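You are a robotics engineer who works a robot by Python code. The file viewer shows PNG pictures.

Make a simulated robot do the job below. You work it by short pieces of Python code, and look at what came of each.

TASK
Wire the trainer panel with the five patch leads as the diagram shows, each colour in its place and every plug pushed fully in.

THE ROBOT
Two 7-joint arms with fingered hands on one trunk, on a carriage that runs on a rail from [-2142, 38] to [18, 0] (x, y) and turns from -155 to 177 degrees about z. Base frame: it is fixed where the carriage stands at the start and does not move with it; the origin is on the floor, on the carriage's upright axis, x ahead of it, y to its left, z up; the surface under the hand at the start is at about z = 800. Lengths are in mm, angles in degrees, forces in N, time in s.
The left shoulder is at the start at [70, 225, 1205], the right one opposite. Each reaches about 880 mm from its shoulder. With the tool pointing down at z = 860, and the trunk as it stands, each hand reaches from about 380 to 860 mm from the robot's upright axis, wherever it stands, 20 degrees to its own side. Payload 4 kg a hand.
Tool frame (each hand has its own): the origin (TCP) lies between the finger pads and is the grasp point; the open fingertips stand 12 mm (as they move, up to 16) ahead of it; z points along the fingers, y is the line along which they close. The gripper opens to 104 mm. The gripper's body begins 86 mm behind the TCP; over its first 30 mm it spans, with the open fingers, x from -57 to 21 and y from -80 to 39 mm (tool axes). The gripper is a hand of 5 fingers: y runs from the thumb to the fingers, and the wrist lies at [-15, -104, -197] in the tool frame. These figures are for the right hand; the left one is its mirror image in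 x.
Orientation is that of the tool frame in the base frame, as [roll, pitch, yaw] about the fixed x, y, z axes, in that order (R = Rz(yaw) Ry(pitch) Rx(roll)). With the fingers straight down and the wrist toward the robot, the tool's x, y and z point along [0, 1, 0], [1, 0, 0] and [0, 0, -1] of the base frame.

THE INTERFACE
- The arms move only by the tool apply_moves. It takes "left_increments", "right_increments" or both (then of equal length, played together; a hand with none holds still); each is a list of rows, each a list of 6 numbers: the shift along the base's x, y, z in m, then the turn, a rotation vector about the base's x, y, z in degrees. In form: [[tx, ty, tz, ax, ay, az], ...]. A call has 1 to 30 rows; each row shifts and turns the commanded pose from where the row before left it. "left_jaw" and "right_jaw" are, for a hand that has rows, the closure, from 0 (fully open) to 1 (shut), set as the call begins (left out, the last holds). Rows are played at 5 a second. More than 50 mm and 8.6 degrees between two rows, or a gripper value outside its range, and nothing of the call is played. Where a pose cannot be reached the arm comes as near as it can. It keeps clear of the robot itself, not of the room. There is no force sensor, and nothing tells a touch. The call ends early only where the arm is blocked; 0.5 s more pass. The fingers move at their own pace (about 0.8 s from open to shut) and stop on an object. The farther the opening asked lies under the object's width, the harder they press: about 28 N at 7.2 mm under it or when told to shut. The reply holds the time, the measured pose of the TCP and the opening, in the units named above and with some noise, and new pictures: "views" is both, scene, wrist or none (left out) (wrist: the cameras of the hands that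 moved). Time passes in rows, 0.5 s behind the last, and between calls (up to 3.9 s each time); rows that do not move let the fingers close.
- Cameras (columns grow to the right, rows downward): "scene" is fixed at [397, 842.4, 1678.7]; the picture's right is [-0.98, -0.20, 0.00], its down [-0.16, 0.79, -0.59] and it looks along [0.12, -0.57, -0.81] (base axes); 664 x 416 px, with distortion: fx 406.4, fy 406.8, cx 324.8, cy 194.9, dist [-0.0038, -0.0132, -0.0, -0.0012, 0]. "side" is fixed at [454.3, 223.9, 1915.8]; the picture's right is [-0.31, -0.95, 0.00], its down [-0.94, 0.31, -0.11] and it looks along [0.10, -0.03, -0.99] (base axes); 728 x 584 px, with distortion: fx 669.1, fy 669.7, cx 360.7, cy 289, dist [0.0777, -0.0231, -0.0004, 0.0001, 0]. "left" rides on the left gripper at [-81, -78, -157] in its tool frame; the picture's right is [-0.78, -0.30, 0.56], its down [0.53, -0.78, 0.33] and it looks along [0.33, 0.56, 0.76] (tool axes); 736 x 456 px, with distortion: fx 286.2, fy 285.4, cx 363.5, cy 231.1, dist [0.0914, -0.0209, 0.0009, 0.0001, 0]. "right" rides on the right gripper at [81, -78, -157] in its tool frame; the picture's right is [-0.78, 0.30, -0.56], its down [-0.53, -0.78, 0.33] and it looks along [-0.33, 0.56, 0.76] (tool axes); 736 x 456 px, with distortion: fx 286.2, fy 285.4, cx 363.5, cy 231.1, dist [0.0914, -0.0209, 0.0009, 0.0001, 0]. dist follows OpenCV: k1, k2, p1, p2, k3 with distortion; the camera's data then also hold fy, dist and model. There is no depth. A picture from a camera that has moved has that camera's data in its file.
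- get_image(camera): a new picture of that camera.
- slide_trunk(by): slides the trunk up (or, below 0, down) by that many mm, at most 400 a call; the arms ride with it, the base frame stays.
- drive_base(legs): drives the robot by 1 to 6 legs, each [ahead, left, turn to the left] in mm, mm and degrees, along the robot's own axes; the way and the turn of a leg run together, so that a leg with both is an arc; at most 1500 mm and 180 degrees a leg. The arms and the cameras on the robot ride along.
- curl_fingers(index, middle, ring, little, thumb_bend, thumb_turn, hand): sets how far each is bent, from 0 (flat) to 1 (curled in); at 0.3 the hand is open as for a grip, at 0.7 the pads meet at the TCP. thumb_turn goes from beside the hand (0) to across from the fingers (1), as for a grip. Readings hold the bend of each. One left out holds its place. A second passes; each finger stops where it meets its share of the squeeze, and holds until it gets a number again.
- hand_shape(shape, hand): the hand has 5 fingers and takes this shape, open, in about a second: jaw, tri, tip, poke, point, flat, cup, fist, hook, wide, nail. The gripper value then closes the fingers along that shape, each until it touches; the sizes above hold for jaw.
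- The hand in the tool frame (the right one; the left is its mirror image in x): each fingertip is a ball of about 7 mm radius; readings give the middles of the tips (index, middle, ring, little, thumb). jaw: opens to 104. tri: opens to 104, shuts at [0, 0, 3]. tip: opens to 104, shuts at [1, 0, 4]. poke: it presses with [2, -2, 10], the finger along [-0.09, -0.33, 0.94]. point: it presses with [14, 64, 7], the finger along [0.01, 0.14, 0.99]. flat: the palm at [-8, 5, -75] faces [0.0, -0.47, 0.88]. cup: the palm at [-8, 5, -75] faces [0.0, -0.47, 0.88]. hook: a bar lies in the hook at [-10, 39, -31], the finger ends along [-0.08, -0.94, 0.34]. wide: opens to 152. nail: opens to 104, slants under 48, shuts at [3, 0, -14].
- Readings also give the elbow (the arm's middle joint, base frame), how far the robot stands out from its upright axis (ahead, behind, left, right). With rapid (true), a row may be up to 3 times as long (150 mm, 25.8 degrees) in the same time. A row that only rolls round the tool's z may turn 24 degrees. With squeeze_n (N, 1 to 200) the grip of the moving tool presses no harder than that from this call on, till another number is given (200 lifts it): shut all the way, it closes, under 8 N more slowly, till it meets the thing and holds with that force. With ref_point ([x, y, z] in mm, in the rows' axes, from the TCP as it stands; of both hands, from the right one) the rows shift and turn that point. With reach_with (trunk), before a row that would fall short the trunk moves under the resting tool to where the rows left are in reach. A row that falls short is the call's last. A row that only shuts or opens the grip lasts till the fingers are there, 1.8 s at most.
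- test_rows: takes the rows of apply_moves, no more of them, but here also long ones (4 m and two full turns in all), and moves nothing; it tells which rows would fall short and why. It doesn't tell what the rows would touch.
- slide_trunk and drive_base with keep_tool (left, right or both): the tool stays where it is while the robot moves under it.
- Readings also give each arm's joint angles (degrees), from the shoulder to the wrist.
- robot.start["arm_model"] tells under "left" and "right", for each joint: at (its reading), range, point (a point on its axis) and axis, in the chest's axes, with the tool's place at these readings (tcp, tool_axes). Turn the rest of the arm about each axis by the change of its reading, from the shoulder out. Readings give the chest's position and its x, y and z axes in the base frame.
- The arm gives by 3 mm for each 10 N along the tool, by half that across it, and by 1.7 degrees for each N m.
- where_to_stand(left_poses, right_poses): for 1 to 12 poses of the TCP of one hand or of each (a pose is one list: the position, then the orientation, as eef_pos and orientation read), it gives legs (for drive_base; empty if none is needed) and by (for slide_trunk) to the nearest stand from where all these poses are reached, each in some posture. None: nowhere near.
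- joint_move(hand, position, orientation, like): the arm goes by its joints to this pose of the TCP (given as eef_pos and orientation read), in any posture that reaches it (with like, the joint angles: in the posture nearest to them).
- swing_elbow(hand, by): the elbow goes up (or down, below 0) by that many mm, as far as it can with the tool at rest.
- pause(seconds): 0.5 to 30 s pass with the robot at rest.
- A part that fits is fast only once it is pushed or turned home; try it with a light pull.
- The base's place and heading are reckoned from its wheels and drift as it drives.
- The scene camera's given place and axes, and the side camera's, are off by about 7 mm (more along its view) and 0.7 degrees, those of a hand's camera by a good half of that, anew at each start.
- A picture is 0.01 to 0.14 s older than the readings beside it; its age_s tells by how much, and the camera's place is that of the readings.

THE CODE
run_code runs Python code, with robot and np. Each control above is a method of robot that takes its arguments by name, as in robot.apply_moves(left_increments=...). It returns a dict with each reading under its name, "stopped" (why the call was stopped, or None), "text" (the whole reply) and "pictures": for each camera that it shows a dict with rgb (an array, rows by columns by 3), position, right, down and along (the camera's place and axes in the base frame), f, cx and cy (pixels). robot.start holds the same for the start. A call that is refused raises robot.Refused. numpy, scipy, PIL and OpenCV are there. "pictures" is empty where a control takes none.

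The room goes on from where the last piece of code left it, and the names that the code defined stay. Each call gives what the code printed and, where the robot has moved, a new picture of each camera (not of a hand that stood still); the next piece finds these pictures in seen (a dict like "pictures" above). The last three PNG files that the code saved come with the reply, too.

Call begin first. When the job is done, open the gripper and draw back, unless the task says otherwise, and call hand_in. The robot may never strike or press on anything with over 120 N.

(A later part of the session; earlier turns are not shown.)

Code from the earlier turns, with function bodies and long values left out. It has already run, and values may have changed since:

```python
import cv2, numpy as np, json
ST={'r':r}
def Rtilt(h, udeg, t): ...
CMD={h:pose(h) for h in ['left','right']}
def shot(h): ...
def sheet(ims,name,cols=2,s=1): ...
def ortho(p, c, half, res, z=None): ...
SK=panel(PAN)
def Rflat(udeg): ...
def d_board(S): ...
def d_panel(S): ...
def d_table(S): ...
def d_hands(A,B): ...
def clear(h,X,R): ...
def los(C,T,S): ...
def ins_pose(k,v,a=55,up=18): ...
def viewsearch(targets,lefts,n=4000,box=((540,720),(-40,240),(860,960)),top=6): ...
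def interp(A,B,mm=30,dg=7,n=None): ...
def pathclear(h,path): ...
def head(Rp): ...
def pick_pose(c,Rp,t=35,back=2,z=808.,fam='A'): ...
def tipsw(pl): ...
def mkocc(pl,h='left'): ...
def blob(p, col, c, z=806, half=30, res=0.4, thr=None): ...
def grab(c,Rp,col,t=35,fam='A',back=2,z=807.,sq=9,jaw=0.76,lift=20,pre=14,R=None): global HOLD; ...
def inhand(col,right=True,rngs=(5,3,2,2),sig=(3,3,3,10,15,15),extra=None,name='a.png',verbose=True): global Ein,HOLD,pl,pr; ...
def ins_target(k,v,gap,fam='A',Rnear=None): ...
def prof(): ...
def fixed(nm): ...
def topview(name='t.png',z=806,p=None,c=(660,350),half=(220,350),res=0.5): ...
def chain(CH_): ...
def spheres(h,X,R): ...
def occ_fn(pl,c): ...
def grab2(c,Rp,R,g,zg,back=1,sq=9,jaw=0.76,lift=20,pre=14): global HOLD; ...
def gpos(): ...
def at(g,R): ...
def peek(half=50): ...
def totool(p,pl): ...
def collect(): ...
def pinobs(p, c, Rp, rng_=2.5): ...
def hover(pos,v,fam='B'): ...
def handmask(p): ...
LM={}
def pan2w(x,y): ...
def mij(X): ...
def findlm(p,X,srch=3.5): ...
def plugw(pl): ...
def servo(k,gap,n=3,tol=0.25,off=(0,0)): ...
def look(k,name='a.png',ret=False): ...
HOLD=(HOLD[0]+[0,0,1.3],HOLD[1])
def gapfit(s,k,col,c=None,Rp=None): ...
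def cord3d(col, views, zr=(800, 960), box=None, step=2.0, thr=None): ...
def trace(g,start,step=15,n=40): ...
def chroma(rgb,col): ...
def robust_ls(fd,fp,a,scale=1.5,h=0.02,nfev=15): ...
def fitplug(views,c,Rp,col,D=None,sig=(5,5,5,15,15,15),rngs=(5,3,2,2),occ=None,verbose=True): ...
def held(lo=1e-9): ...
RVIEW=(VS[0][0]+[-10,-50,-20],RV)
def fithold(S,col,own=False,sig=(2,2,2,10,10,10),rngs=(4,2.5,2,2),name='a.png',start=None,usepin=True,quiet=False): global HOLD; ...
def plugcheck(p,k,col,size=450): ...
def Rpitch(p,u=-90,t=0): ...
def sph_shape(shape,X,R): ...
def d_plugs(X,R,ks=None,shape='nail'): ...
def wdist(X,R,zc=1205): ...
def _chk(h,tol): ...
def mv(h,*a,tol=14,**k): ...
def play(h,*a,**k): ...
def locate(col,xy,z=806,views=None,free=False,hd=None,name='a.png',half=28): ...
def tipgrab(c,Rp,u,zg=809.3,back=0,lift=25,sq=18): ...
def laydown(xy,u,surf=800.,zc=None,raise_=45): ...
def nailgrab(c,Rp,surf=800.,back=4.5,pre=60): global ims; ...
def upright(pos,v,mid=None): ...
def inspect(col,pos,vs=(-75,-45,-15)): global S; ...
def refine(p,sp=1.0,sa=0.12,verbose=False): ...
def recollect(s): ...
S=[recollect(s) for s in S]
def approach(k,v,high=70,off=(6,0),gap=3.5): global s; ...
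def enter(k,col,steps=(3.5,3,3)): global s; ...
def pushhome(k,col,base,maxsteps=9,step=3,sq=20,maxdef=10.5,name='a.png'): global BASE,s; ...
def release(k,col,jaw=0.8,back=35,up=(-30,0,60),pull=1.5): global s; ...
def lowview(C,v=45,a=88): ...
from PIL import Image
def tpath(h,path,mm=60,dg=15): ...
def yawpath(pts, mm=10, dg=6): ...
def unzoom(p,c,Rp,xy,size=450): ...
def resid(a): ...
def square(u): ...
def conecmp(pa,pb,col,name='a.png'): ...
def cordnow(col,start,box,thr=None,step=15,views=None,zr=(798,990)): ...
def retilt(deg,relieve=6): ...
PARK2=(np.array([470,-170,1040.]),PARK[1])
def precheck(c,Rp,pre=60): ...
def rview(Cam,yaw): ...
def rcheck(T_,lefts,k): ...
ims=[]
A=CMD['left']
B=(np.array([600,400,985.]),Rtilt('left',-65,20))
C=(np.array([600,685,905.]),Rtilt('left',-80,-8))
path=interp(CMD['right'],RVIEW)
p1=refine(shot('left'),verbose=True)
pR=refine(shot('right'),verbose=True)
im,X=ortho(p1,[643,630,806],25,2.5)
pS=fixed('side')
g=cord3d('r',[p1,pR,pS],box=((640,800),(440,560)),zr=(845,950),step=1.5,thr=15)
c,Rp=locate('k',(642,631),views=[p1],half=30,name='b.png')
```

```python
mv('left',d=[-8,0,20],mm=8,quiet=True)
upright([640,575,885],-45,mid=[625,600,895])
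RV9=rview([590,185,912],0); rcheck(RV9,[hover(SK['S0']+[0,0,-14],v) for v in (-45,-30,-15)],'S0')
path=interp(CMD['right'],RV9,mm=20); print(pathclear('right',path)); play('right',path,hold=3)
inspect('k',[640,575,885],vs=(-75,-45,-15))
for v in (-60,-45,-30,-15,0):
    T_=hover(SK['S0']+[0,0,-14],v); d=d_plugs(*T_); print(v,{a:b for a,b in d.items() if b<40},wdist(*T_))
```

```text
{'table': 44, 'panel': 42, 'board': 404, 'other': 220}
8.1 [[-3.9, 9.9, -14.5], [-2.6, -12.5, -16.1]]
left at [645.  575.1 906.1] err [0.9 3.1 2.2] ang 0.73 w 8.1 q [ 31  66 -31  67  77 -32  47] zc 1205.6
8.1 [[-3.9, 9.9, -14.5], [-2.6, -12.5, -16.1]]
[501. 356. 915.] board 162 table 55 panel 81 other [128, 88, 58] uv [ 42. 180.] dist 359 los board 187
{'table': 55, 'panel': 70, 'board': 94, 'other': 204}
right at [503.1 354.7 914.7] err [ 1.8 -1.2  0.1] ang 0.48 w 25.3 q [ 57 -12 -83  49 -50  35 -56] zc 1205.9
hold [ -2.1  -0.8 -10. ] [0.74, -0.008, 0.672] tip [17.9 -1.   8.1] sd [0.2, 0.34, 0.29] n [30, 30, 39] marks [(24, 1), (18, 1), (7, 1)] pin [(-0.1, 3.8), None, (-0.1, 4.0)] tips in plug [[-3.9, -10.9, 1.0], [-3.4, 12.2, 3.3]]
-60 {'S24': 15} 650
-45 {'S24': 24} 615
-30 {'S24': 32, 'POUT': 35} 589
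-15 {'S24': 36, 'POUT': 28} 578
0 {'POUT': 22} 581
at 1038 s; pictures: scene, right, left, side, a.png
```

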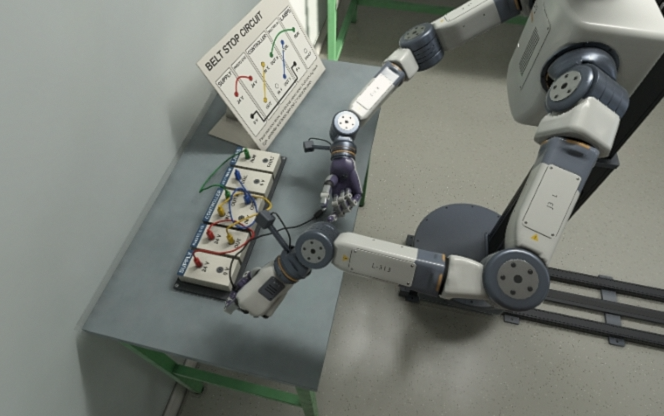

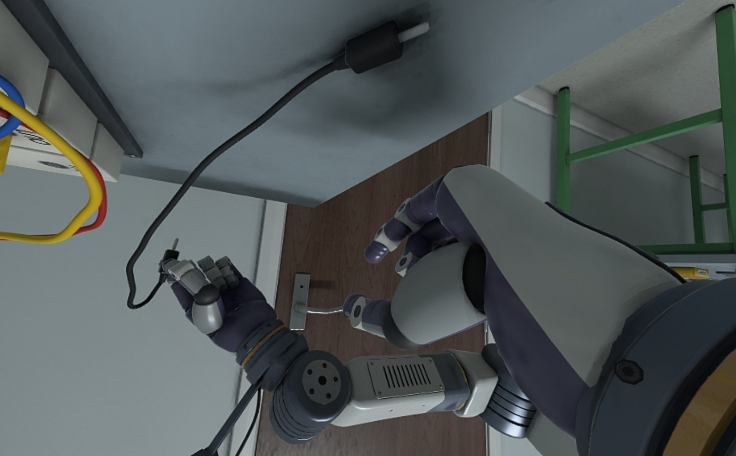

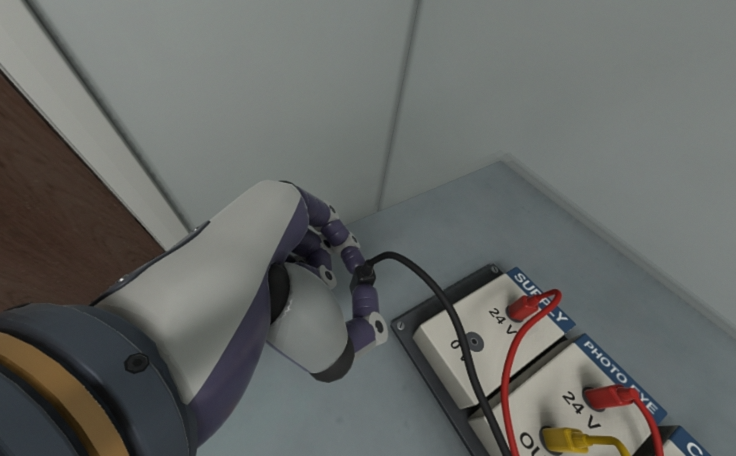

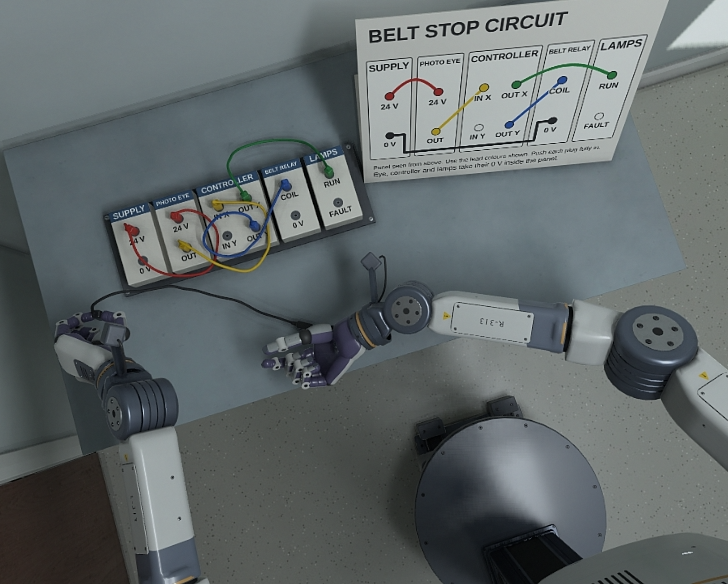

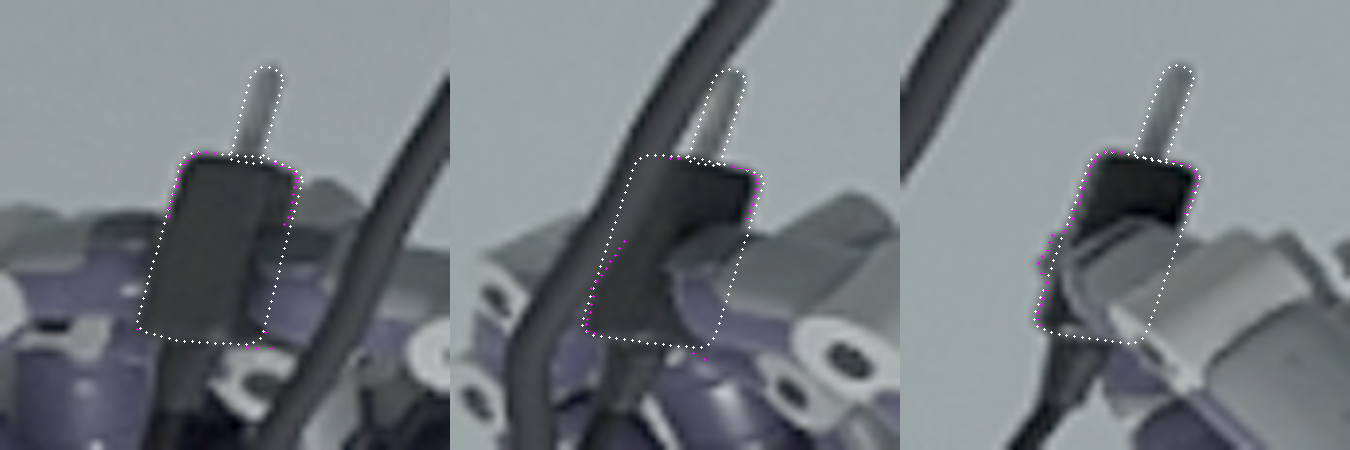

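```python
for Cam,yaw in (([605,150,935],-10),([615,95,940],-10)):
    T_=rview(Cam,yaw); path=interp(CMD['right'],T_,mm=20); print(pathclear('right',path)); play('right',path,hold=3,quiet=True)
    q=refine(shot('right'),verbose=True); print(list(q['obs']))
    s_=collect(); c_,R_=plugw(s_['pl']); o=pinobs(s_['pr'],c_,R_); print('pin',None if not o else (o['m'],o['w']))
    Image.fromarray(q['rgb']).save('r%d.png'%Cam[1])
print({k:np.round(v).tolist() for k,v in LM.items()})
```

```text
{'table': 63, 'panel': 82, 'board': 155, 'other': 134}
refine right 1 socks 3 all; X [547.9 330.7 936.5] X-cmd [ 0.5 -3.  -1.1] d [0.11, -0.64, -0.98, -0.03, 0.03, -0.03] rms px 0.04
['INY', 'INYt0', 'INYt1']
pin (np.float64(-0.40000000000002345), np.float64(3.999999999999986))
{'table': 80, 'panel': 89, 'board': 136, 'other': 163}
refine right 3 socks 6 all; X [558.2 276.9 942.2] X-cmd [ 0.8 -1.8 -0.4] d [1.59, -1.07, -1.19, 0.02, 0.06, 0.02] rms px 0.13
['S0', 'INY', 'R0', 'OUTXt2', 'R0t0', 'R0t1']
pin (np.float64(-0.5000000000000231), np.float64(4.199999999999985))
{'S24t0': [752.0, 507.0, 842.0], 'S24t1': [752.0, 517.0, 842.0], 'S0t0': [702.0, 508.0, 842.0], 'S0t1': [702.0, 518.0, 842.0], 'P24t0': [750.0, 434.0, 842.0], 'P24t1': [751.0, 444.0, 842.0], 'POUTt0': [700.0, 435.0, 842.0], 'POUTt1': [701.0, 445.0, 842.0], 'INXt0': [749.0, 366.0, 842.0], 'INXt1': [750.0, 376.0, 842.0], 'INYt0': [699.0, 367.0, 842.0], 'INYt1': [700.0, 377.0, 842.0], 'OUTXt0': [748.0, 313.0, 842.0], 'OUTXt1': [748.0, 323.0, 842.0], 'OUTXt2': [749.0, 333.0, 842.0], 'OUTYt0': [698.0, 314.0, 842.0], 'OUTYt1': [698.0, 324.0, 842.0], 'OUTYt2': [699.0, 334.0, 842.0], 'COILt0': [747.0, 250.0, 842.0], 'COILt1': [748.0, 260.0, 842.0], 'R0t0': [697.0, 251.0, 842.0], 'R0t1': [698.0, 261.0, 842.0], 'RUNt0': [746.0, 177.0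, 842.0], 'RUNt1': [746.0, 187.0, 842.0], 'FAULTt0': [696.0, 172.0, 842.0], 'FAULTt1': [696.0, 183.0, 842.0], 'FAULTt2': [696.0, 194.0, 842.0], 'h0': [799.0, 528.0, 842.0], 'h1': [799.0, 511.0, 842.0], 'h2': [798.0, 494.0, 842.0], 'h3': [798.0, 455.0, 842.0], 'h4': [798.0, 438.0, 842.0], 'h5': [797.0, 421.0, 842.0], 'h6': [797.0, 386.0, 842.0], 'h7': [796.0, 366.0, 842.0], 'h8': [796.0, 346.0, 842.0], 'h9': [796.0, 326.0, 842.0], 'h10': [795.0, 306.0, 842.0], 'h11': [795.0, 271.0, 842.0], 'h12': [794.0, 254.0, 842.0], 'h13': [794.0, 237.0, 842.0], 'h14': [794.0, 194.0, 842.0], 'h15': [793.0, 181.0, 842.0], 'h16': [793.0, 168.0, 842.0]}
at 1041 s; pictures: scene, right, side, r150.png, r95.png
```

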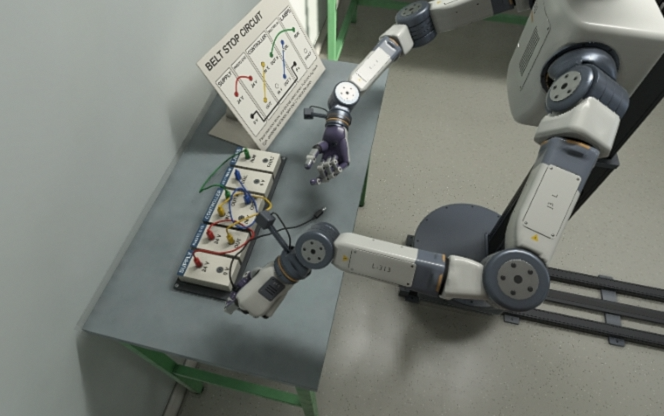

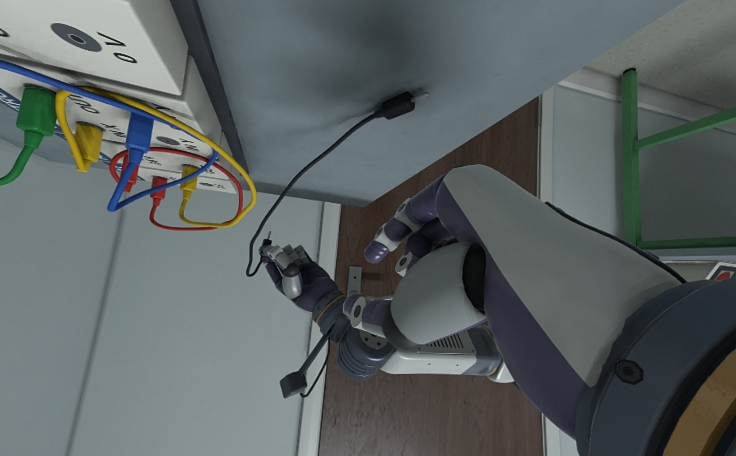

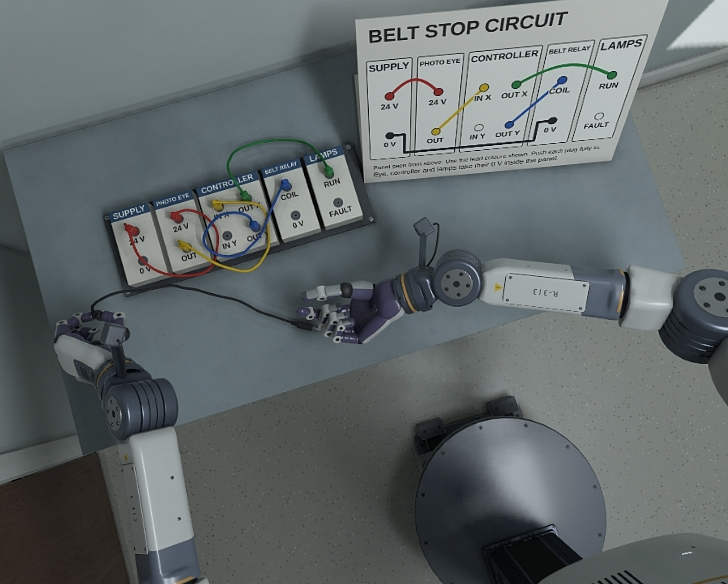

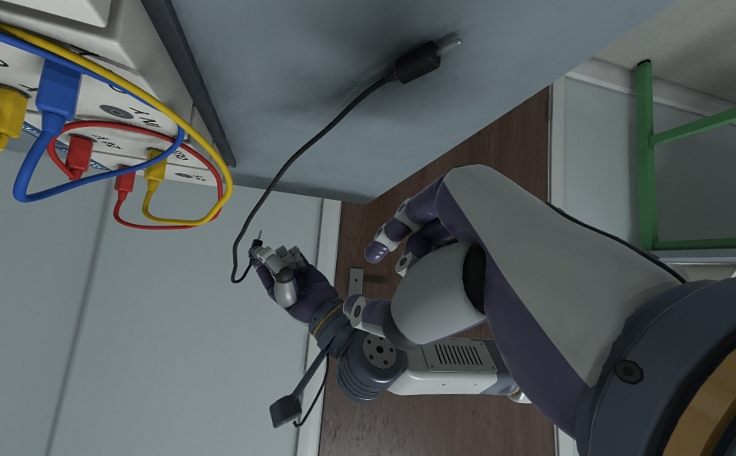

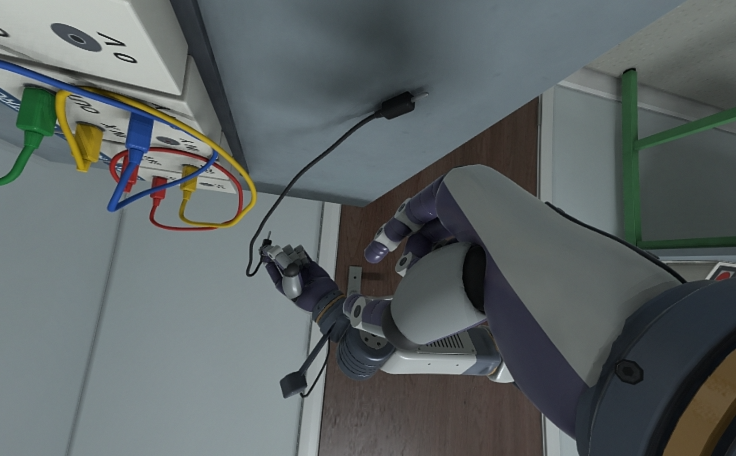

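```python
HOLD=(HOLD[0]+s_['pl']['R'].T@(o['n']*-0.4),HOLD[1])
T_=rview([606,140,935],-10); play('right',interp(CMD['right'],T_,mm=20),hold=1,quiet=True)
A=CMD['left']; B=hover([700,590,872],-25); C=hover([716,560,862],-25)
path=interp(A,B,mm=10,dg=5)+interp(B,C,mm=8); print(pathclear('left',path)); play('left',path,hold=3); print(held())
s1=collect(); Image.fromarray(s1['pr']['rgb']).save('a.png')
```

```text
{'table': 72, 'panel': 43, 'board': 405, 'other': 145}
left at [723.1 560.4 881.5] err [0.9 2.2 0.8] ang 0.43 w 6.8 q [ 39  51 -34  59  33 -30  92] zc 1204.4
22.0
at 1045 s; pictures: scene, right, left, side, a.png
```

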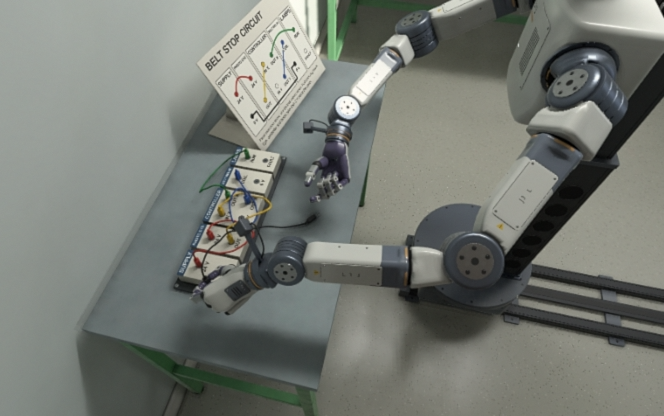

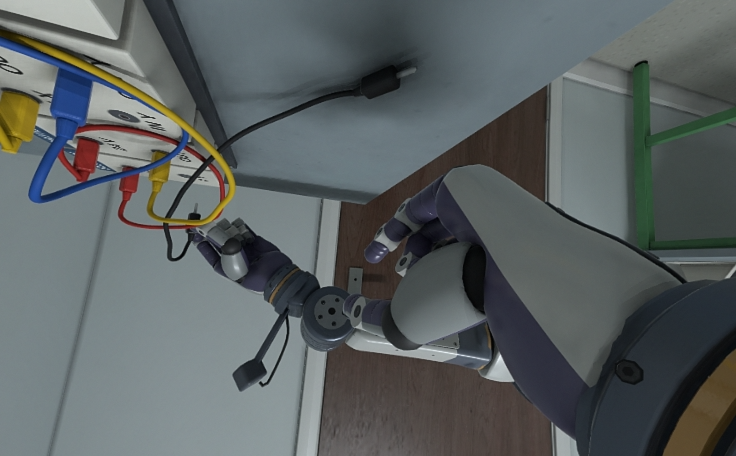

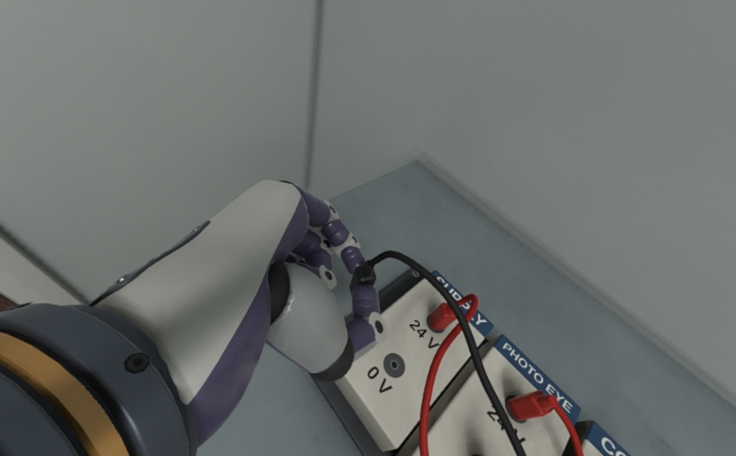

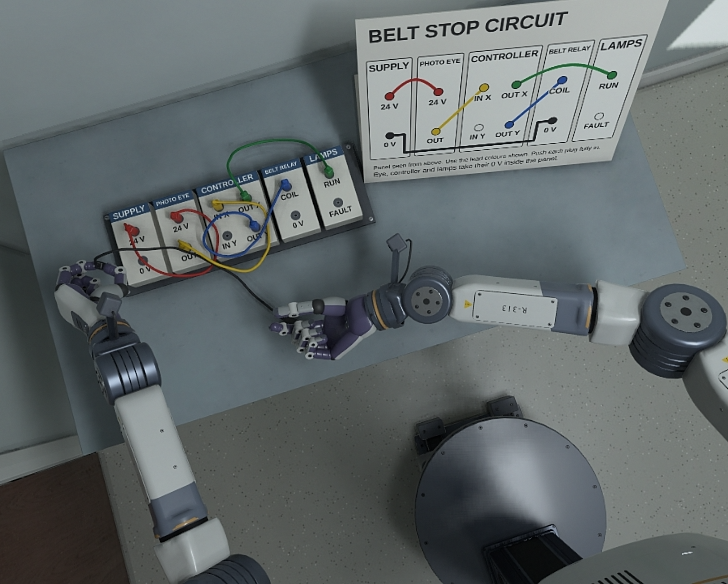

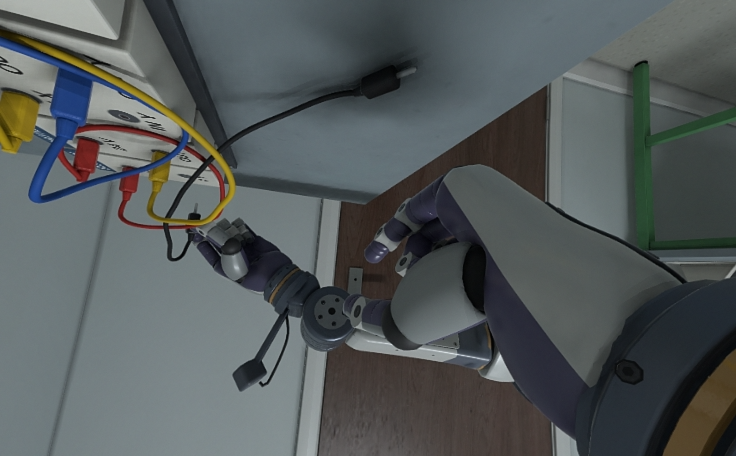

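```python
T_=hover(SK['S0']+[0,0,9],-25)
path=interp(CMD['left'],T_,mm=6); print(pathclear('left',path)); play('left',path,hold=4)
servo('S0',3.5,n=2,tol=.45); s=look('S0'); conecmp(S[-1]['pl'],s['pl'],'k',name='b.png')
```

```text
{'table': 61, 'panel': 20, 'board': 356, 'other': 97}
left at [726.3 512.4 871.3] err [2.3 1.6 1.9] ang 0.43 w 6.8 q [ 35  48 -32  66  23 -35 101] zc 1204.4
  tip-socket [0.42, 1.22, 10.8] axis [0.004, -0.005] marks 6
  tip-socket [-0.72, 0.13, 3.25] axis [0.004, -0.005] marks 6
  tip-socket [0.27, 0.38, 3.17] axis [0.004, -0.005] marks 6
  model tip [0.27, 0.38, 3.17] right pin off (np.float64(0.5), [0.96, -0.29, 0.01]) w 6.8 [[-3.9, 9.0, -13.1], [-2.3, -12.9, -15.0]] (6, 4)
mm per px 0.6606641806837554
at 1050 s; pictures: scene, left, side, a.png, b.png
```

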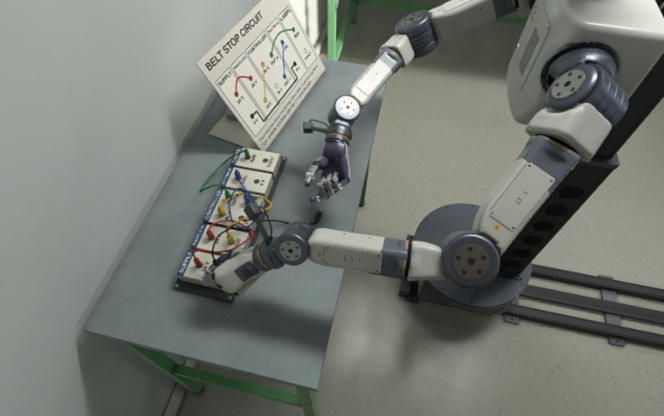

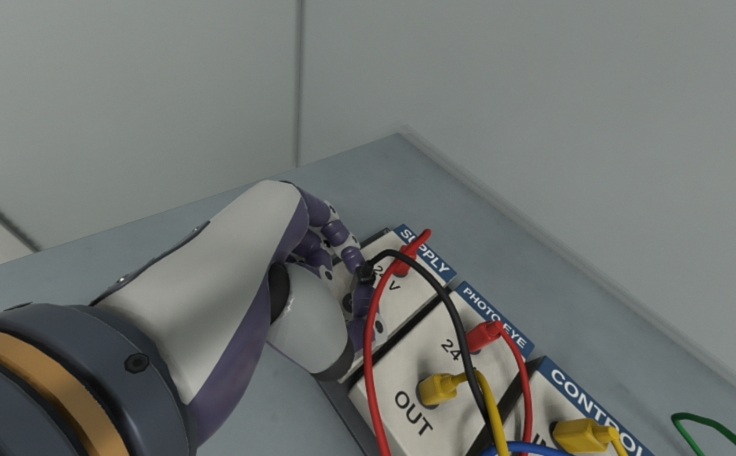

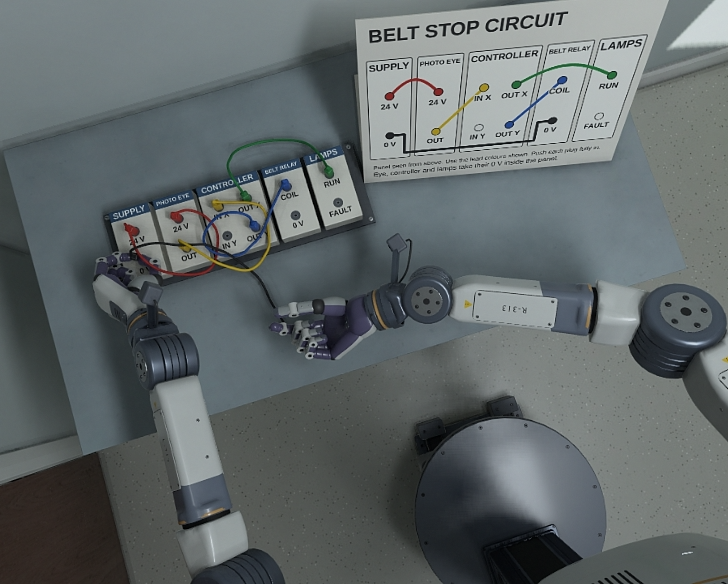

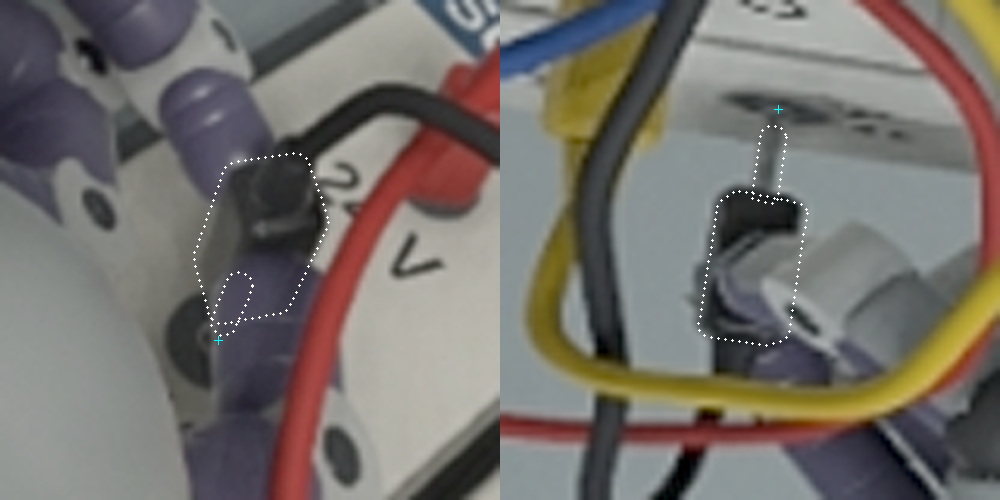

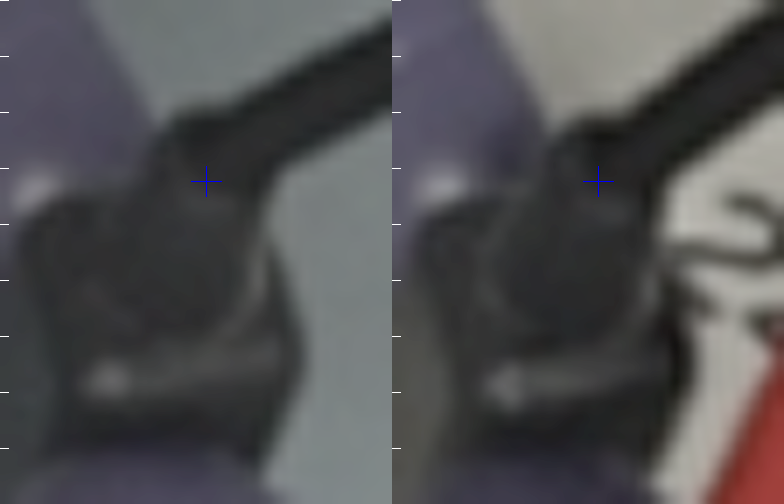

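```python
mv('left',d=[-0.4,-0.15,0],hold=3,quiet=True); s=look('S0'); base=s['pl']['X'][2]-CMD['left'][0][2]; print('base',base)
g=enter('S0','k')
```

```text
model tip [0.36, 0.3, 4.08] right pin off (np.float64(0.55), [0.96, -0.29, 0.01]) w 6.8 [[-3.9, 9.0, -13.1], [-2.3, -12.9, -15.0]] (6, 4)
base 2.159232759635529
  model tip [0.53, 0.48, -0.21] right pin off (np.float64(0.25), [0.96, -0.29, 0.01]) w 6.8 [[-3.9, 9.0, -13.1], [-2.3, -12.9, -15.0]] (6, 3)
    gap 13.0 foot xy [0.8 0.6] axis [-0.02, 0.0] slip [ 0.6 -0.  -0.8] X-cmd [0.8 2.2 1.4] n 36
  model tip [-0.77, -0.61, -2.43] right pin off (np.float64(0.35), [0.96, -0.29, 0.01]) w 6.2 [[-2.6, 8.9, -12.8], [-1.3, -12.5, -15.0]] (7, 3)
    gap 10.7 foot xy [-0.4 -0.5] axis [-0.01, 0.0] slip [ 0.6 -0.  -0.9] X-cmd [-0.2  1.4  2.1] n 38
  model tip [-0.69, -0.01, -3.98] right pin off (np.float64(0.3), [0.96, -0.29, 0.01]) w 5.5 [[-3.8, 8.9, -13.3], [-2.3, -13.3, -14.5]] (7, 3)
    gap 10.1 foot xy [-0.3  0.1] axis [-0.02, 0.01] slip [ 0.8 -0.1  0.1] X-cmd [-0.5  1.7  3.6] n 37
at 1055 s; pictures: scene, left, side, a.png
```

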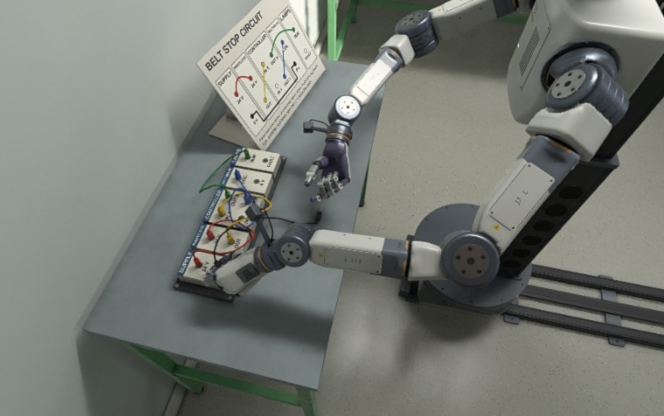

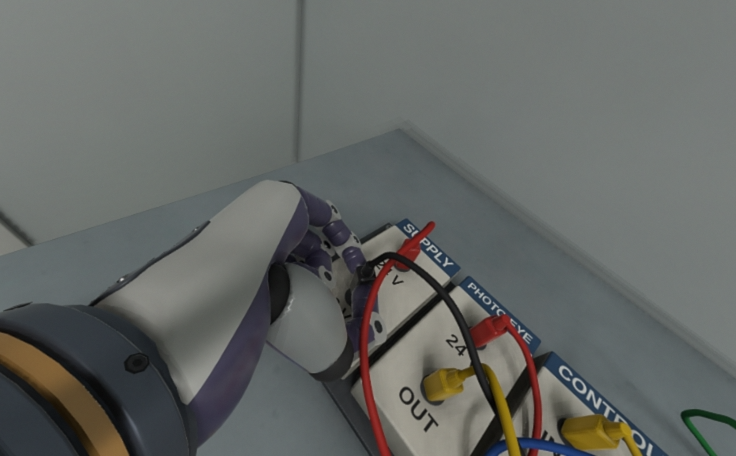

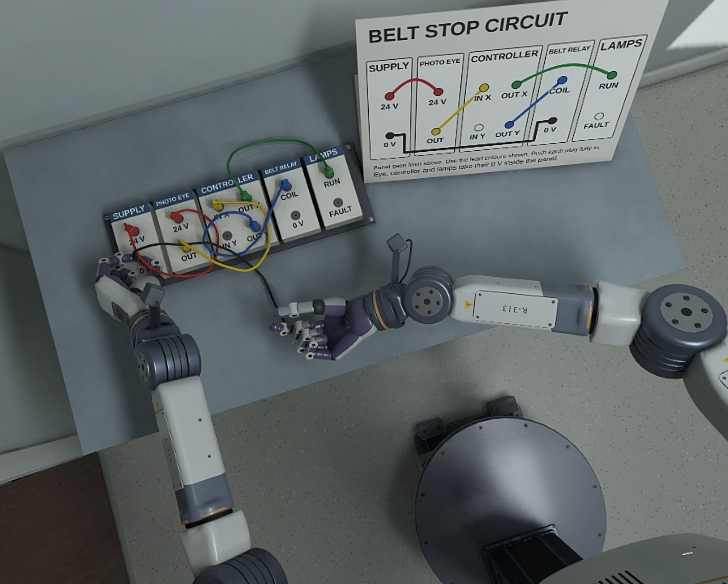

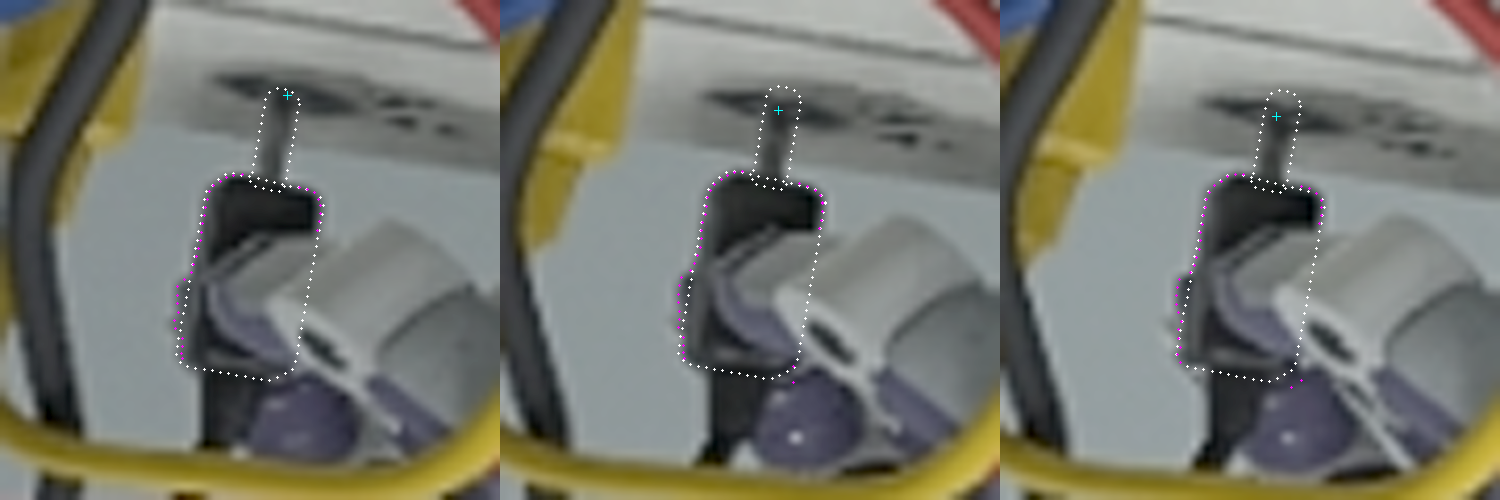

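```python
g=pushhome('S0','k',base=1.7)
c_,R_=plugw(s['pl']); print('hand-based gap',(c_+R_[:,0]*13-SK['S0']).round(2))
```

```text
gap 6.9 foot xy [-0.1  0.9] axis [-0.0, 0.0] slip [ 0.5 -0.  -0. ] X-cmd [-0.2  2.6  3.6] n 35
    gap 6.5 foot xy [-0.4  0.8] axis [-0.0, 0.01] slip [ 0.2 -0.   0.1] X-cmd [-0.1  2.4  6. ] n 35
    gap 5.5 foot xy [-0.5  0.4] axis [-0.01, 0.01] slip [ 0.2 -0.  -0.1] X-cmd [-0.1  1.9  8.2] n 35
    gap 3.2 foot xy [-0.2 -0.1] axis [-0.04, 0.01] slip [ 0.3 -0.   0.6] X-cmd [0.5 1.4 8.2] n 34
    gap -0.6 foot xy [-0.2  0.2] axis [-0.04, 0.03] slip [ 0.4 -0.  -0.8] X-cmd [0.4 1.5 8.9] n 35
    gap -0.6 foot xy [-0.1  0.3] axis [-0.05, 0.03] slip [ 0.5 -0.  -0.6] X-cmd [ 0.4  1.6 10.6] n 33
tips [[-4.0, 8.7, -12.9], [7.6, -1.7, -58.9], [26.6, -3.7, -66.7], [36.9, -5.6, -70.5], [-3.6, -13.4, -15.9]] 22.3
hand-based gap [ 0.2 -0.1  0. ]
at 1062 s; pictures: scene, left, side, a.png
```

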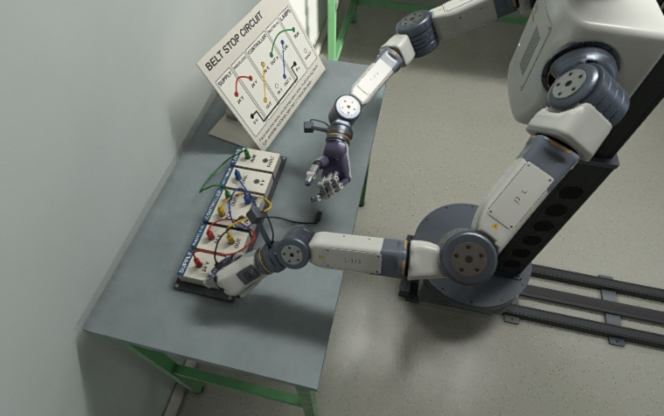

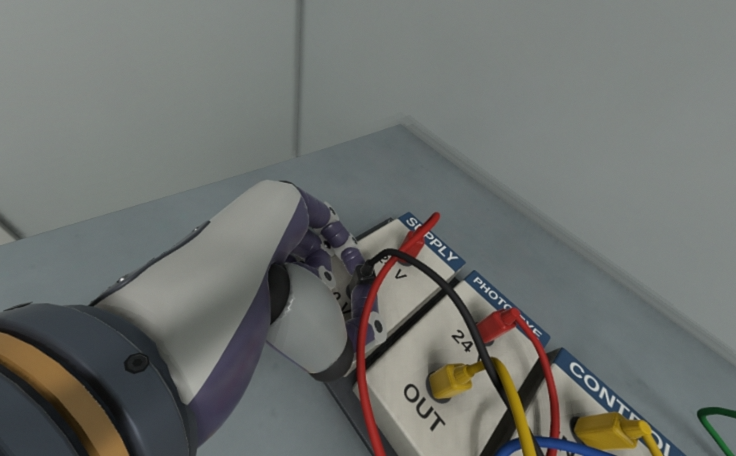

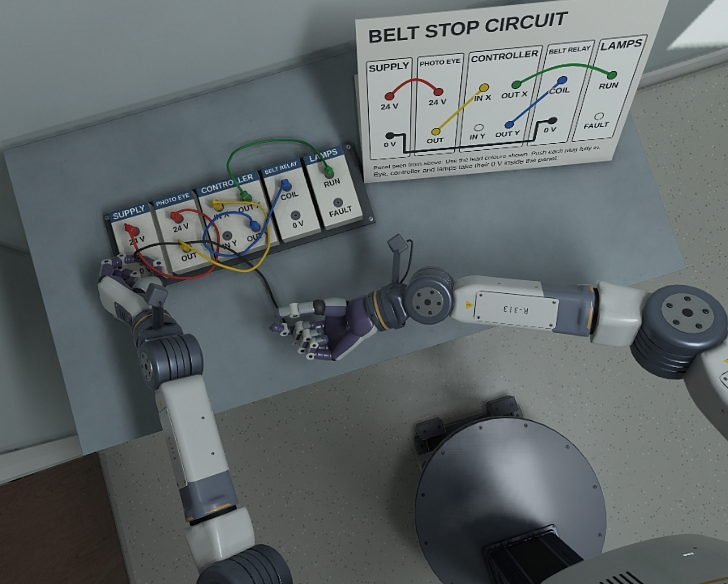

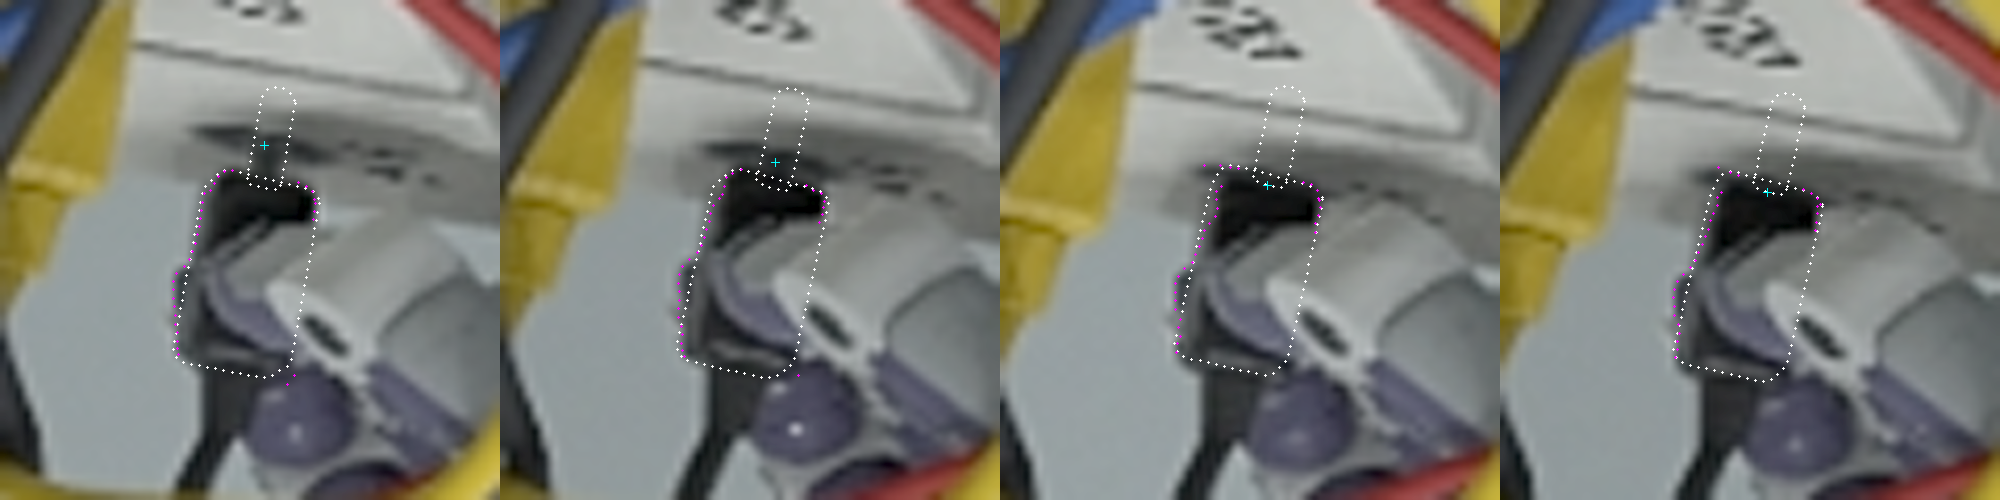

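```python
retilt(3); IM=[]
for i in range(4):
    if i: mv('left',d=[0,0,-2.2],mm=1.5,hold=3,quiet=True,tol=18)
    s=collect(); g,im=gapfit(s,'S0','k'); IM.append(im); c_,R_=plugw(s['pl']); print('hand-based',(c_+R_[:,0]*13-SK['S0']).round(2))
print(ST['r']['left_fingertips']); sheet(IM,'a.png',4)
```

```text
gap -0.5 foot xy [-0.7  0.3] axis [-0.08, 0.04] slip [ 0.5 -0.  -0.8] X-cmd [0.1 1.6 4.9] n 34
hand-based [-0.6  0.1  0.3]
    gap -0.7 foot xy [-0.3  0.3] axis [-0.08, 0.03] slip [ 0.6 -0.  -0.8] X-cmd [0.3 1.7 6.9] n 32
hand-based [-0.3  0.1  0.1]
    gap -0.7 foot xy [-0.2  0.4] axis [-0.07, 0.03] slip [ 0.5 -0.  -0.1] X-cmd [0.4 1.8 8.4] n 34
hand-based [-0.3  0.3 -0.6]
    gap -0.8 foot xy [-0.3  0.5] axis [-0.07, 0.03] slip [ 0.5 -0.  -0.1] X-cmd [ 0.3  1.9 10.5] n 35
hand-based [-0.4  0.3 -0.7]
[[-4.5, 9.4, -13.2], [7.6, -1.7, -58.9], [26.6, -3.7, -66.7], [36.9, -5.6, -70.5], [-3.3, -13.0, -16.2]]
at 1068 s; pictures: scene, side, a.png
```

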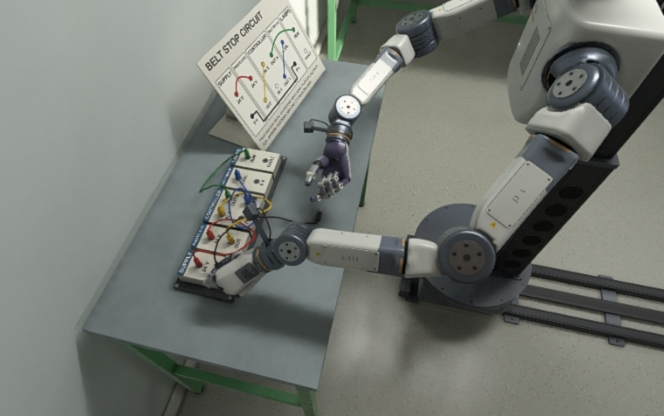

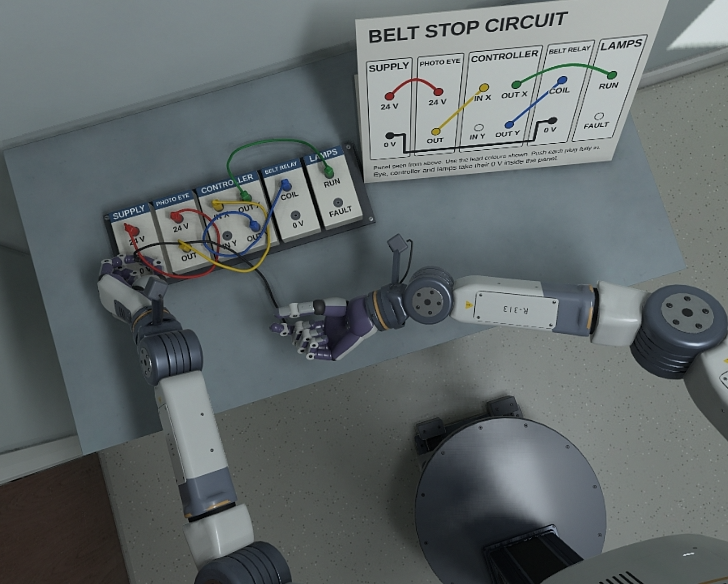

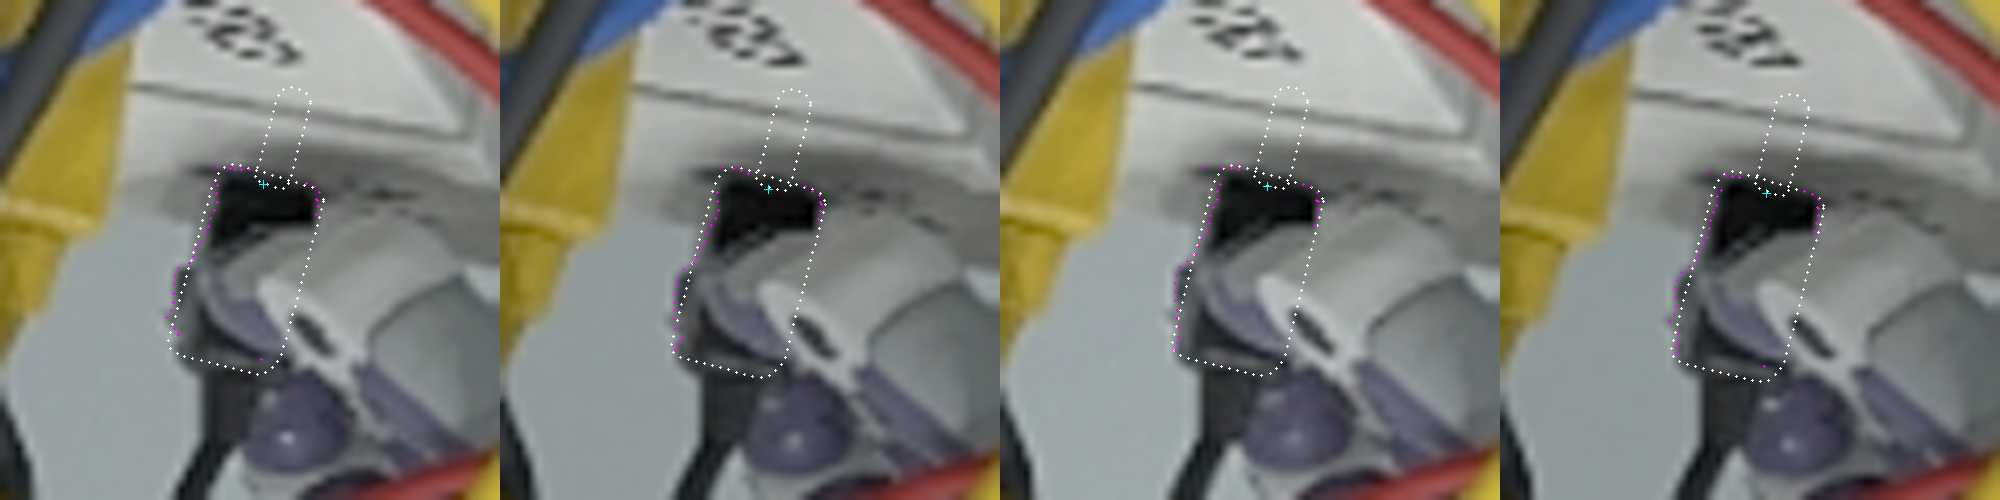

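```python
im=release('S0','k',jaw=0.8,back=22,up=(-45,35,12))
mv('left',d=[-20,0,70],mm=14,quiet=True)
path=interp(CMD['right'],PARK2,mm=35); print(pathclear('right',path)); play('right',path,hold=0,quiet=True)
path=interp(CMD['left'],(np.array([520,420,940.]),Rtilt('left',-90,0)),mm=20); print(pathclear('left',path)); play('left',path,hold=3)
p1=refine(shot('left'),verbose=True)
im,X=ortho(p1,[590,350,804],(130,150),0.35); Image.fromarray(np.clip(255*(im/255.)**0.7,0,255).astype(np.uint8)).save('b.png')
c,Rp=locate('k',(535,320),views=[p1],half=45)
```

```text
gap -0.4 foot xy [-0.2  0.7] axis [-0.07, 0.03] slip [ 1.2 -0.1 -1. ] X-cmd [-0.5  2.2  1.4] n 34
{'table': 85, 'panel': 103, 'board': 132, 'other': 204}
{'table': 139, 'panel': 112, 'board': 364, 'other': 478}
left at [519.5 422.8 941.2] err [-0.5  2.8  1.2] ang 0.44 w 20.9 q [ 32  81 -38 110  62 -55  32] zc 1204.4
refine left 2 socks 16 all; X [519.5 422.4 941.3] X-cmd [-0.5  2.4  1.3] d [-0.45, -0.04, -0.78, 0.05, 0.03, 0.01] rms px 0.07
k c [536.6 305.5 806. ] head -92.6 pitch -0.1 roll 6.5 n [75] bias 0.05
at 1085 s; pictures: scene, right, left, side, b.png, a.png
```

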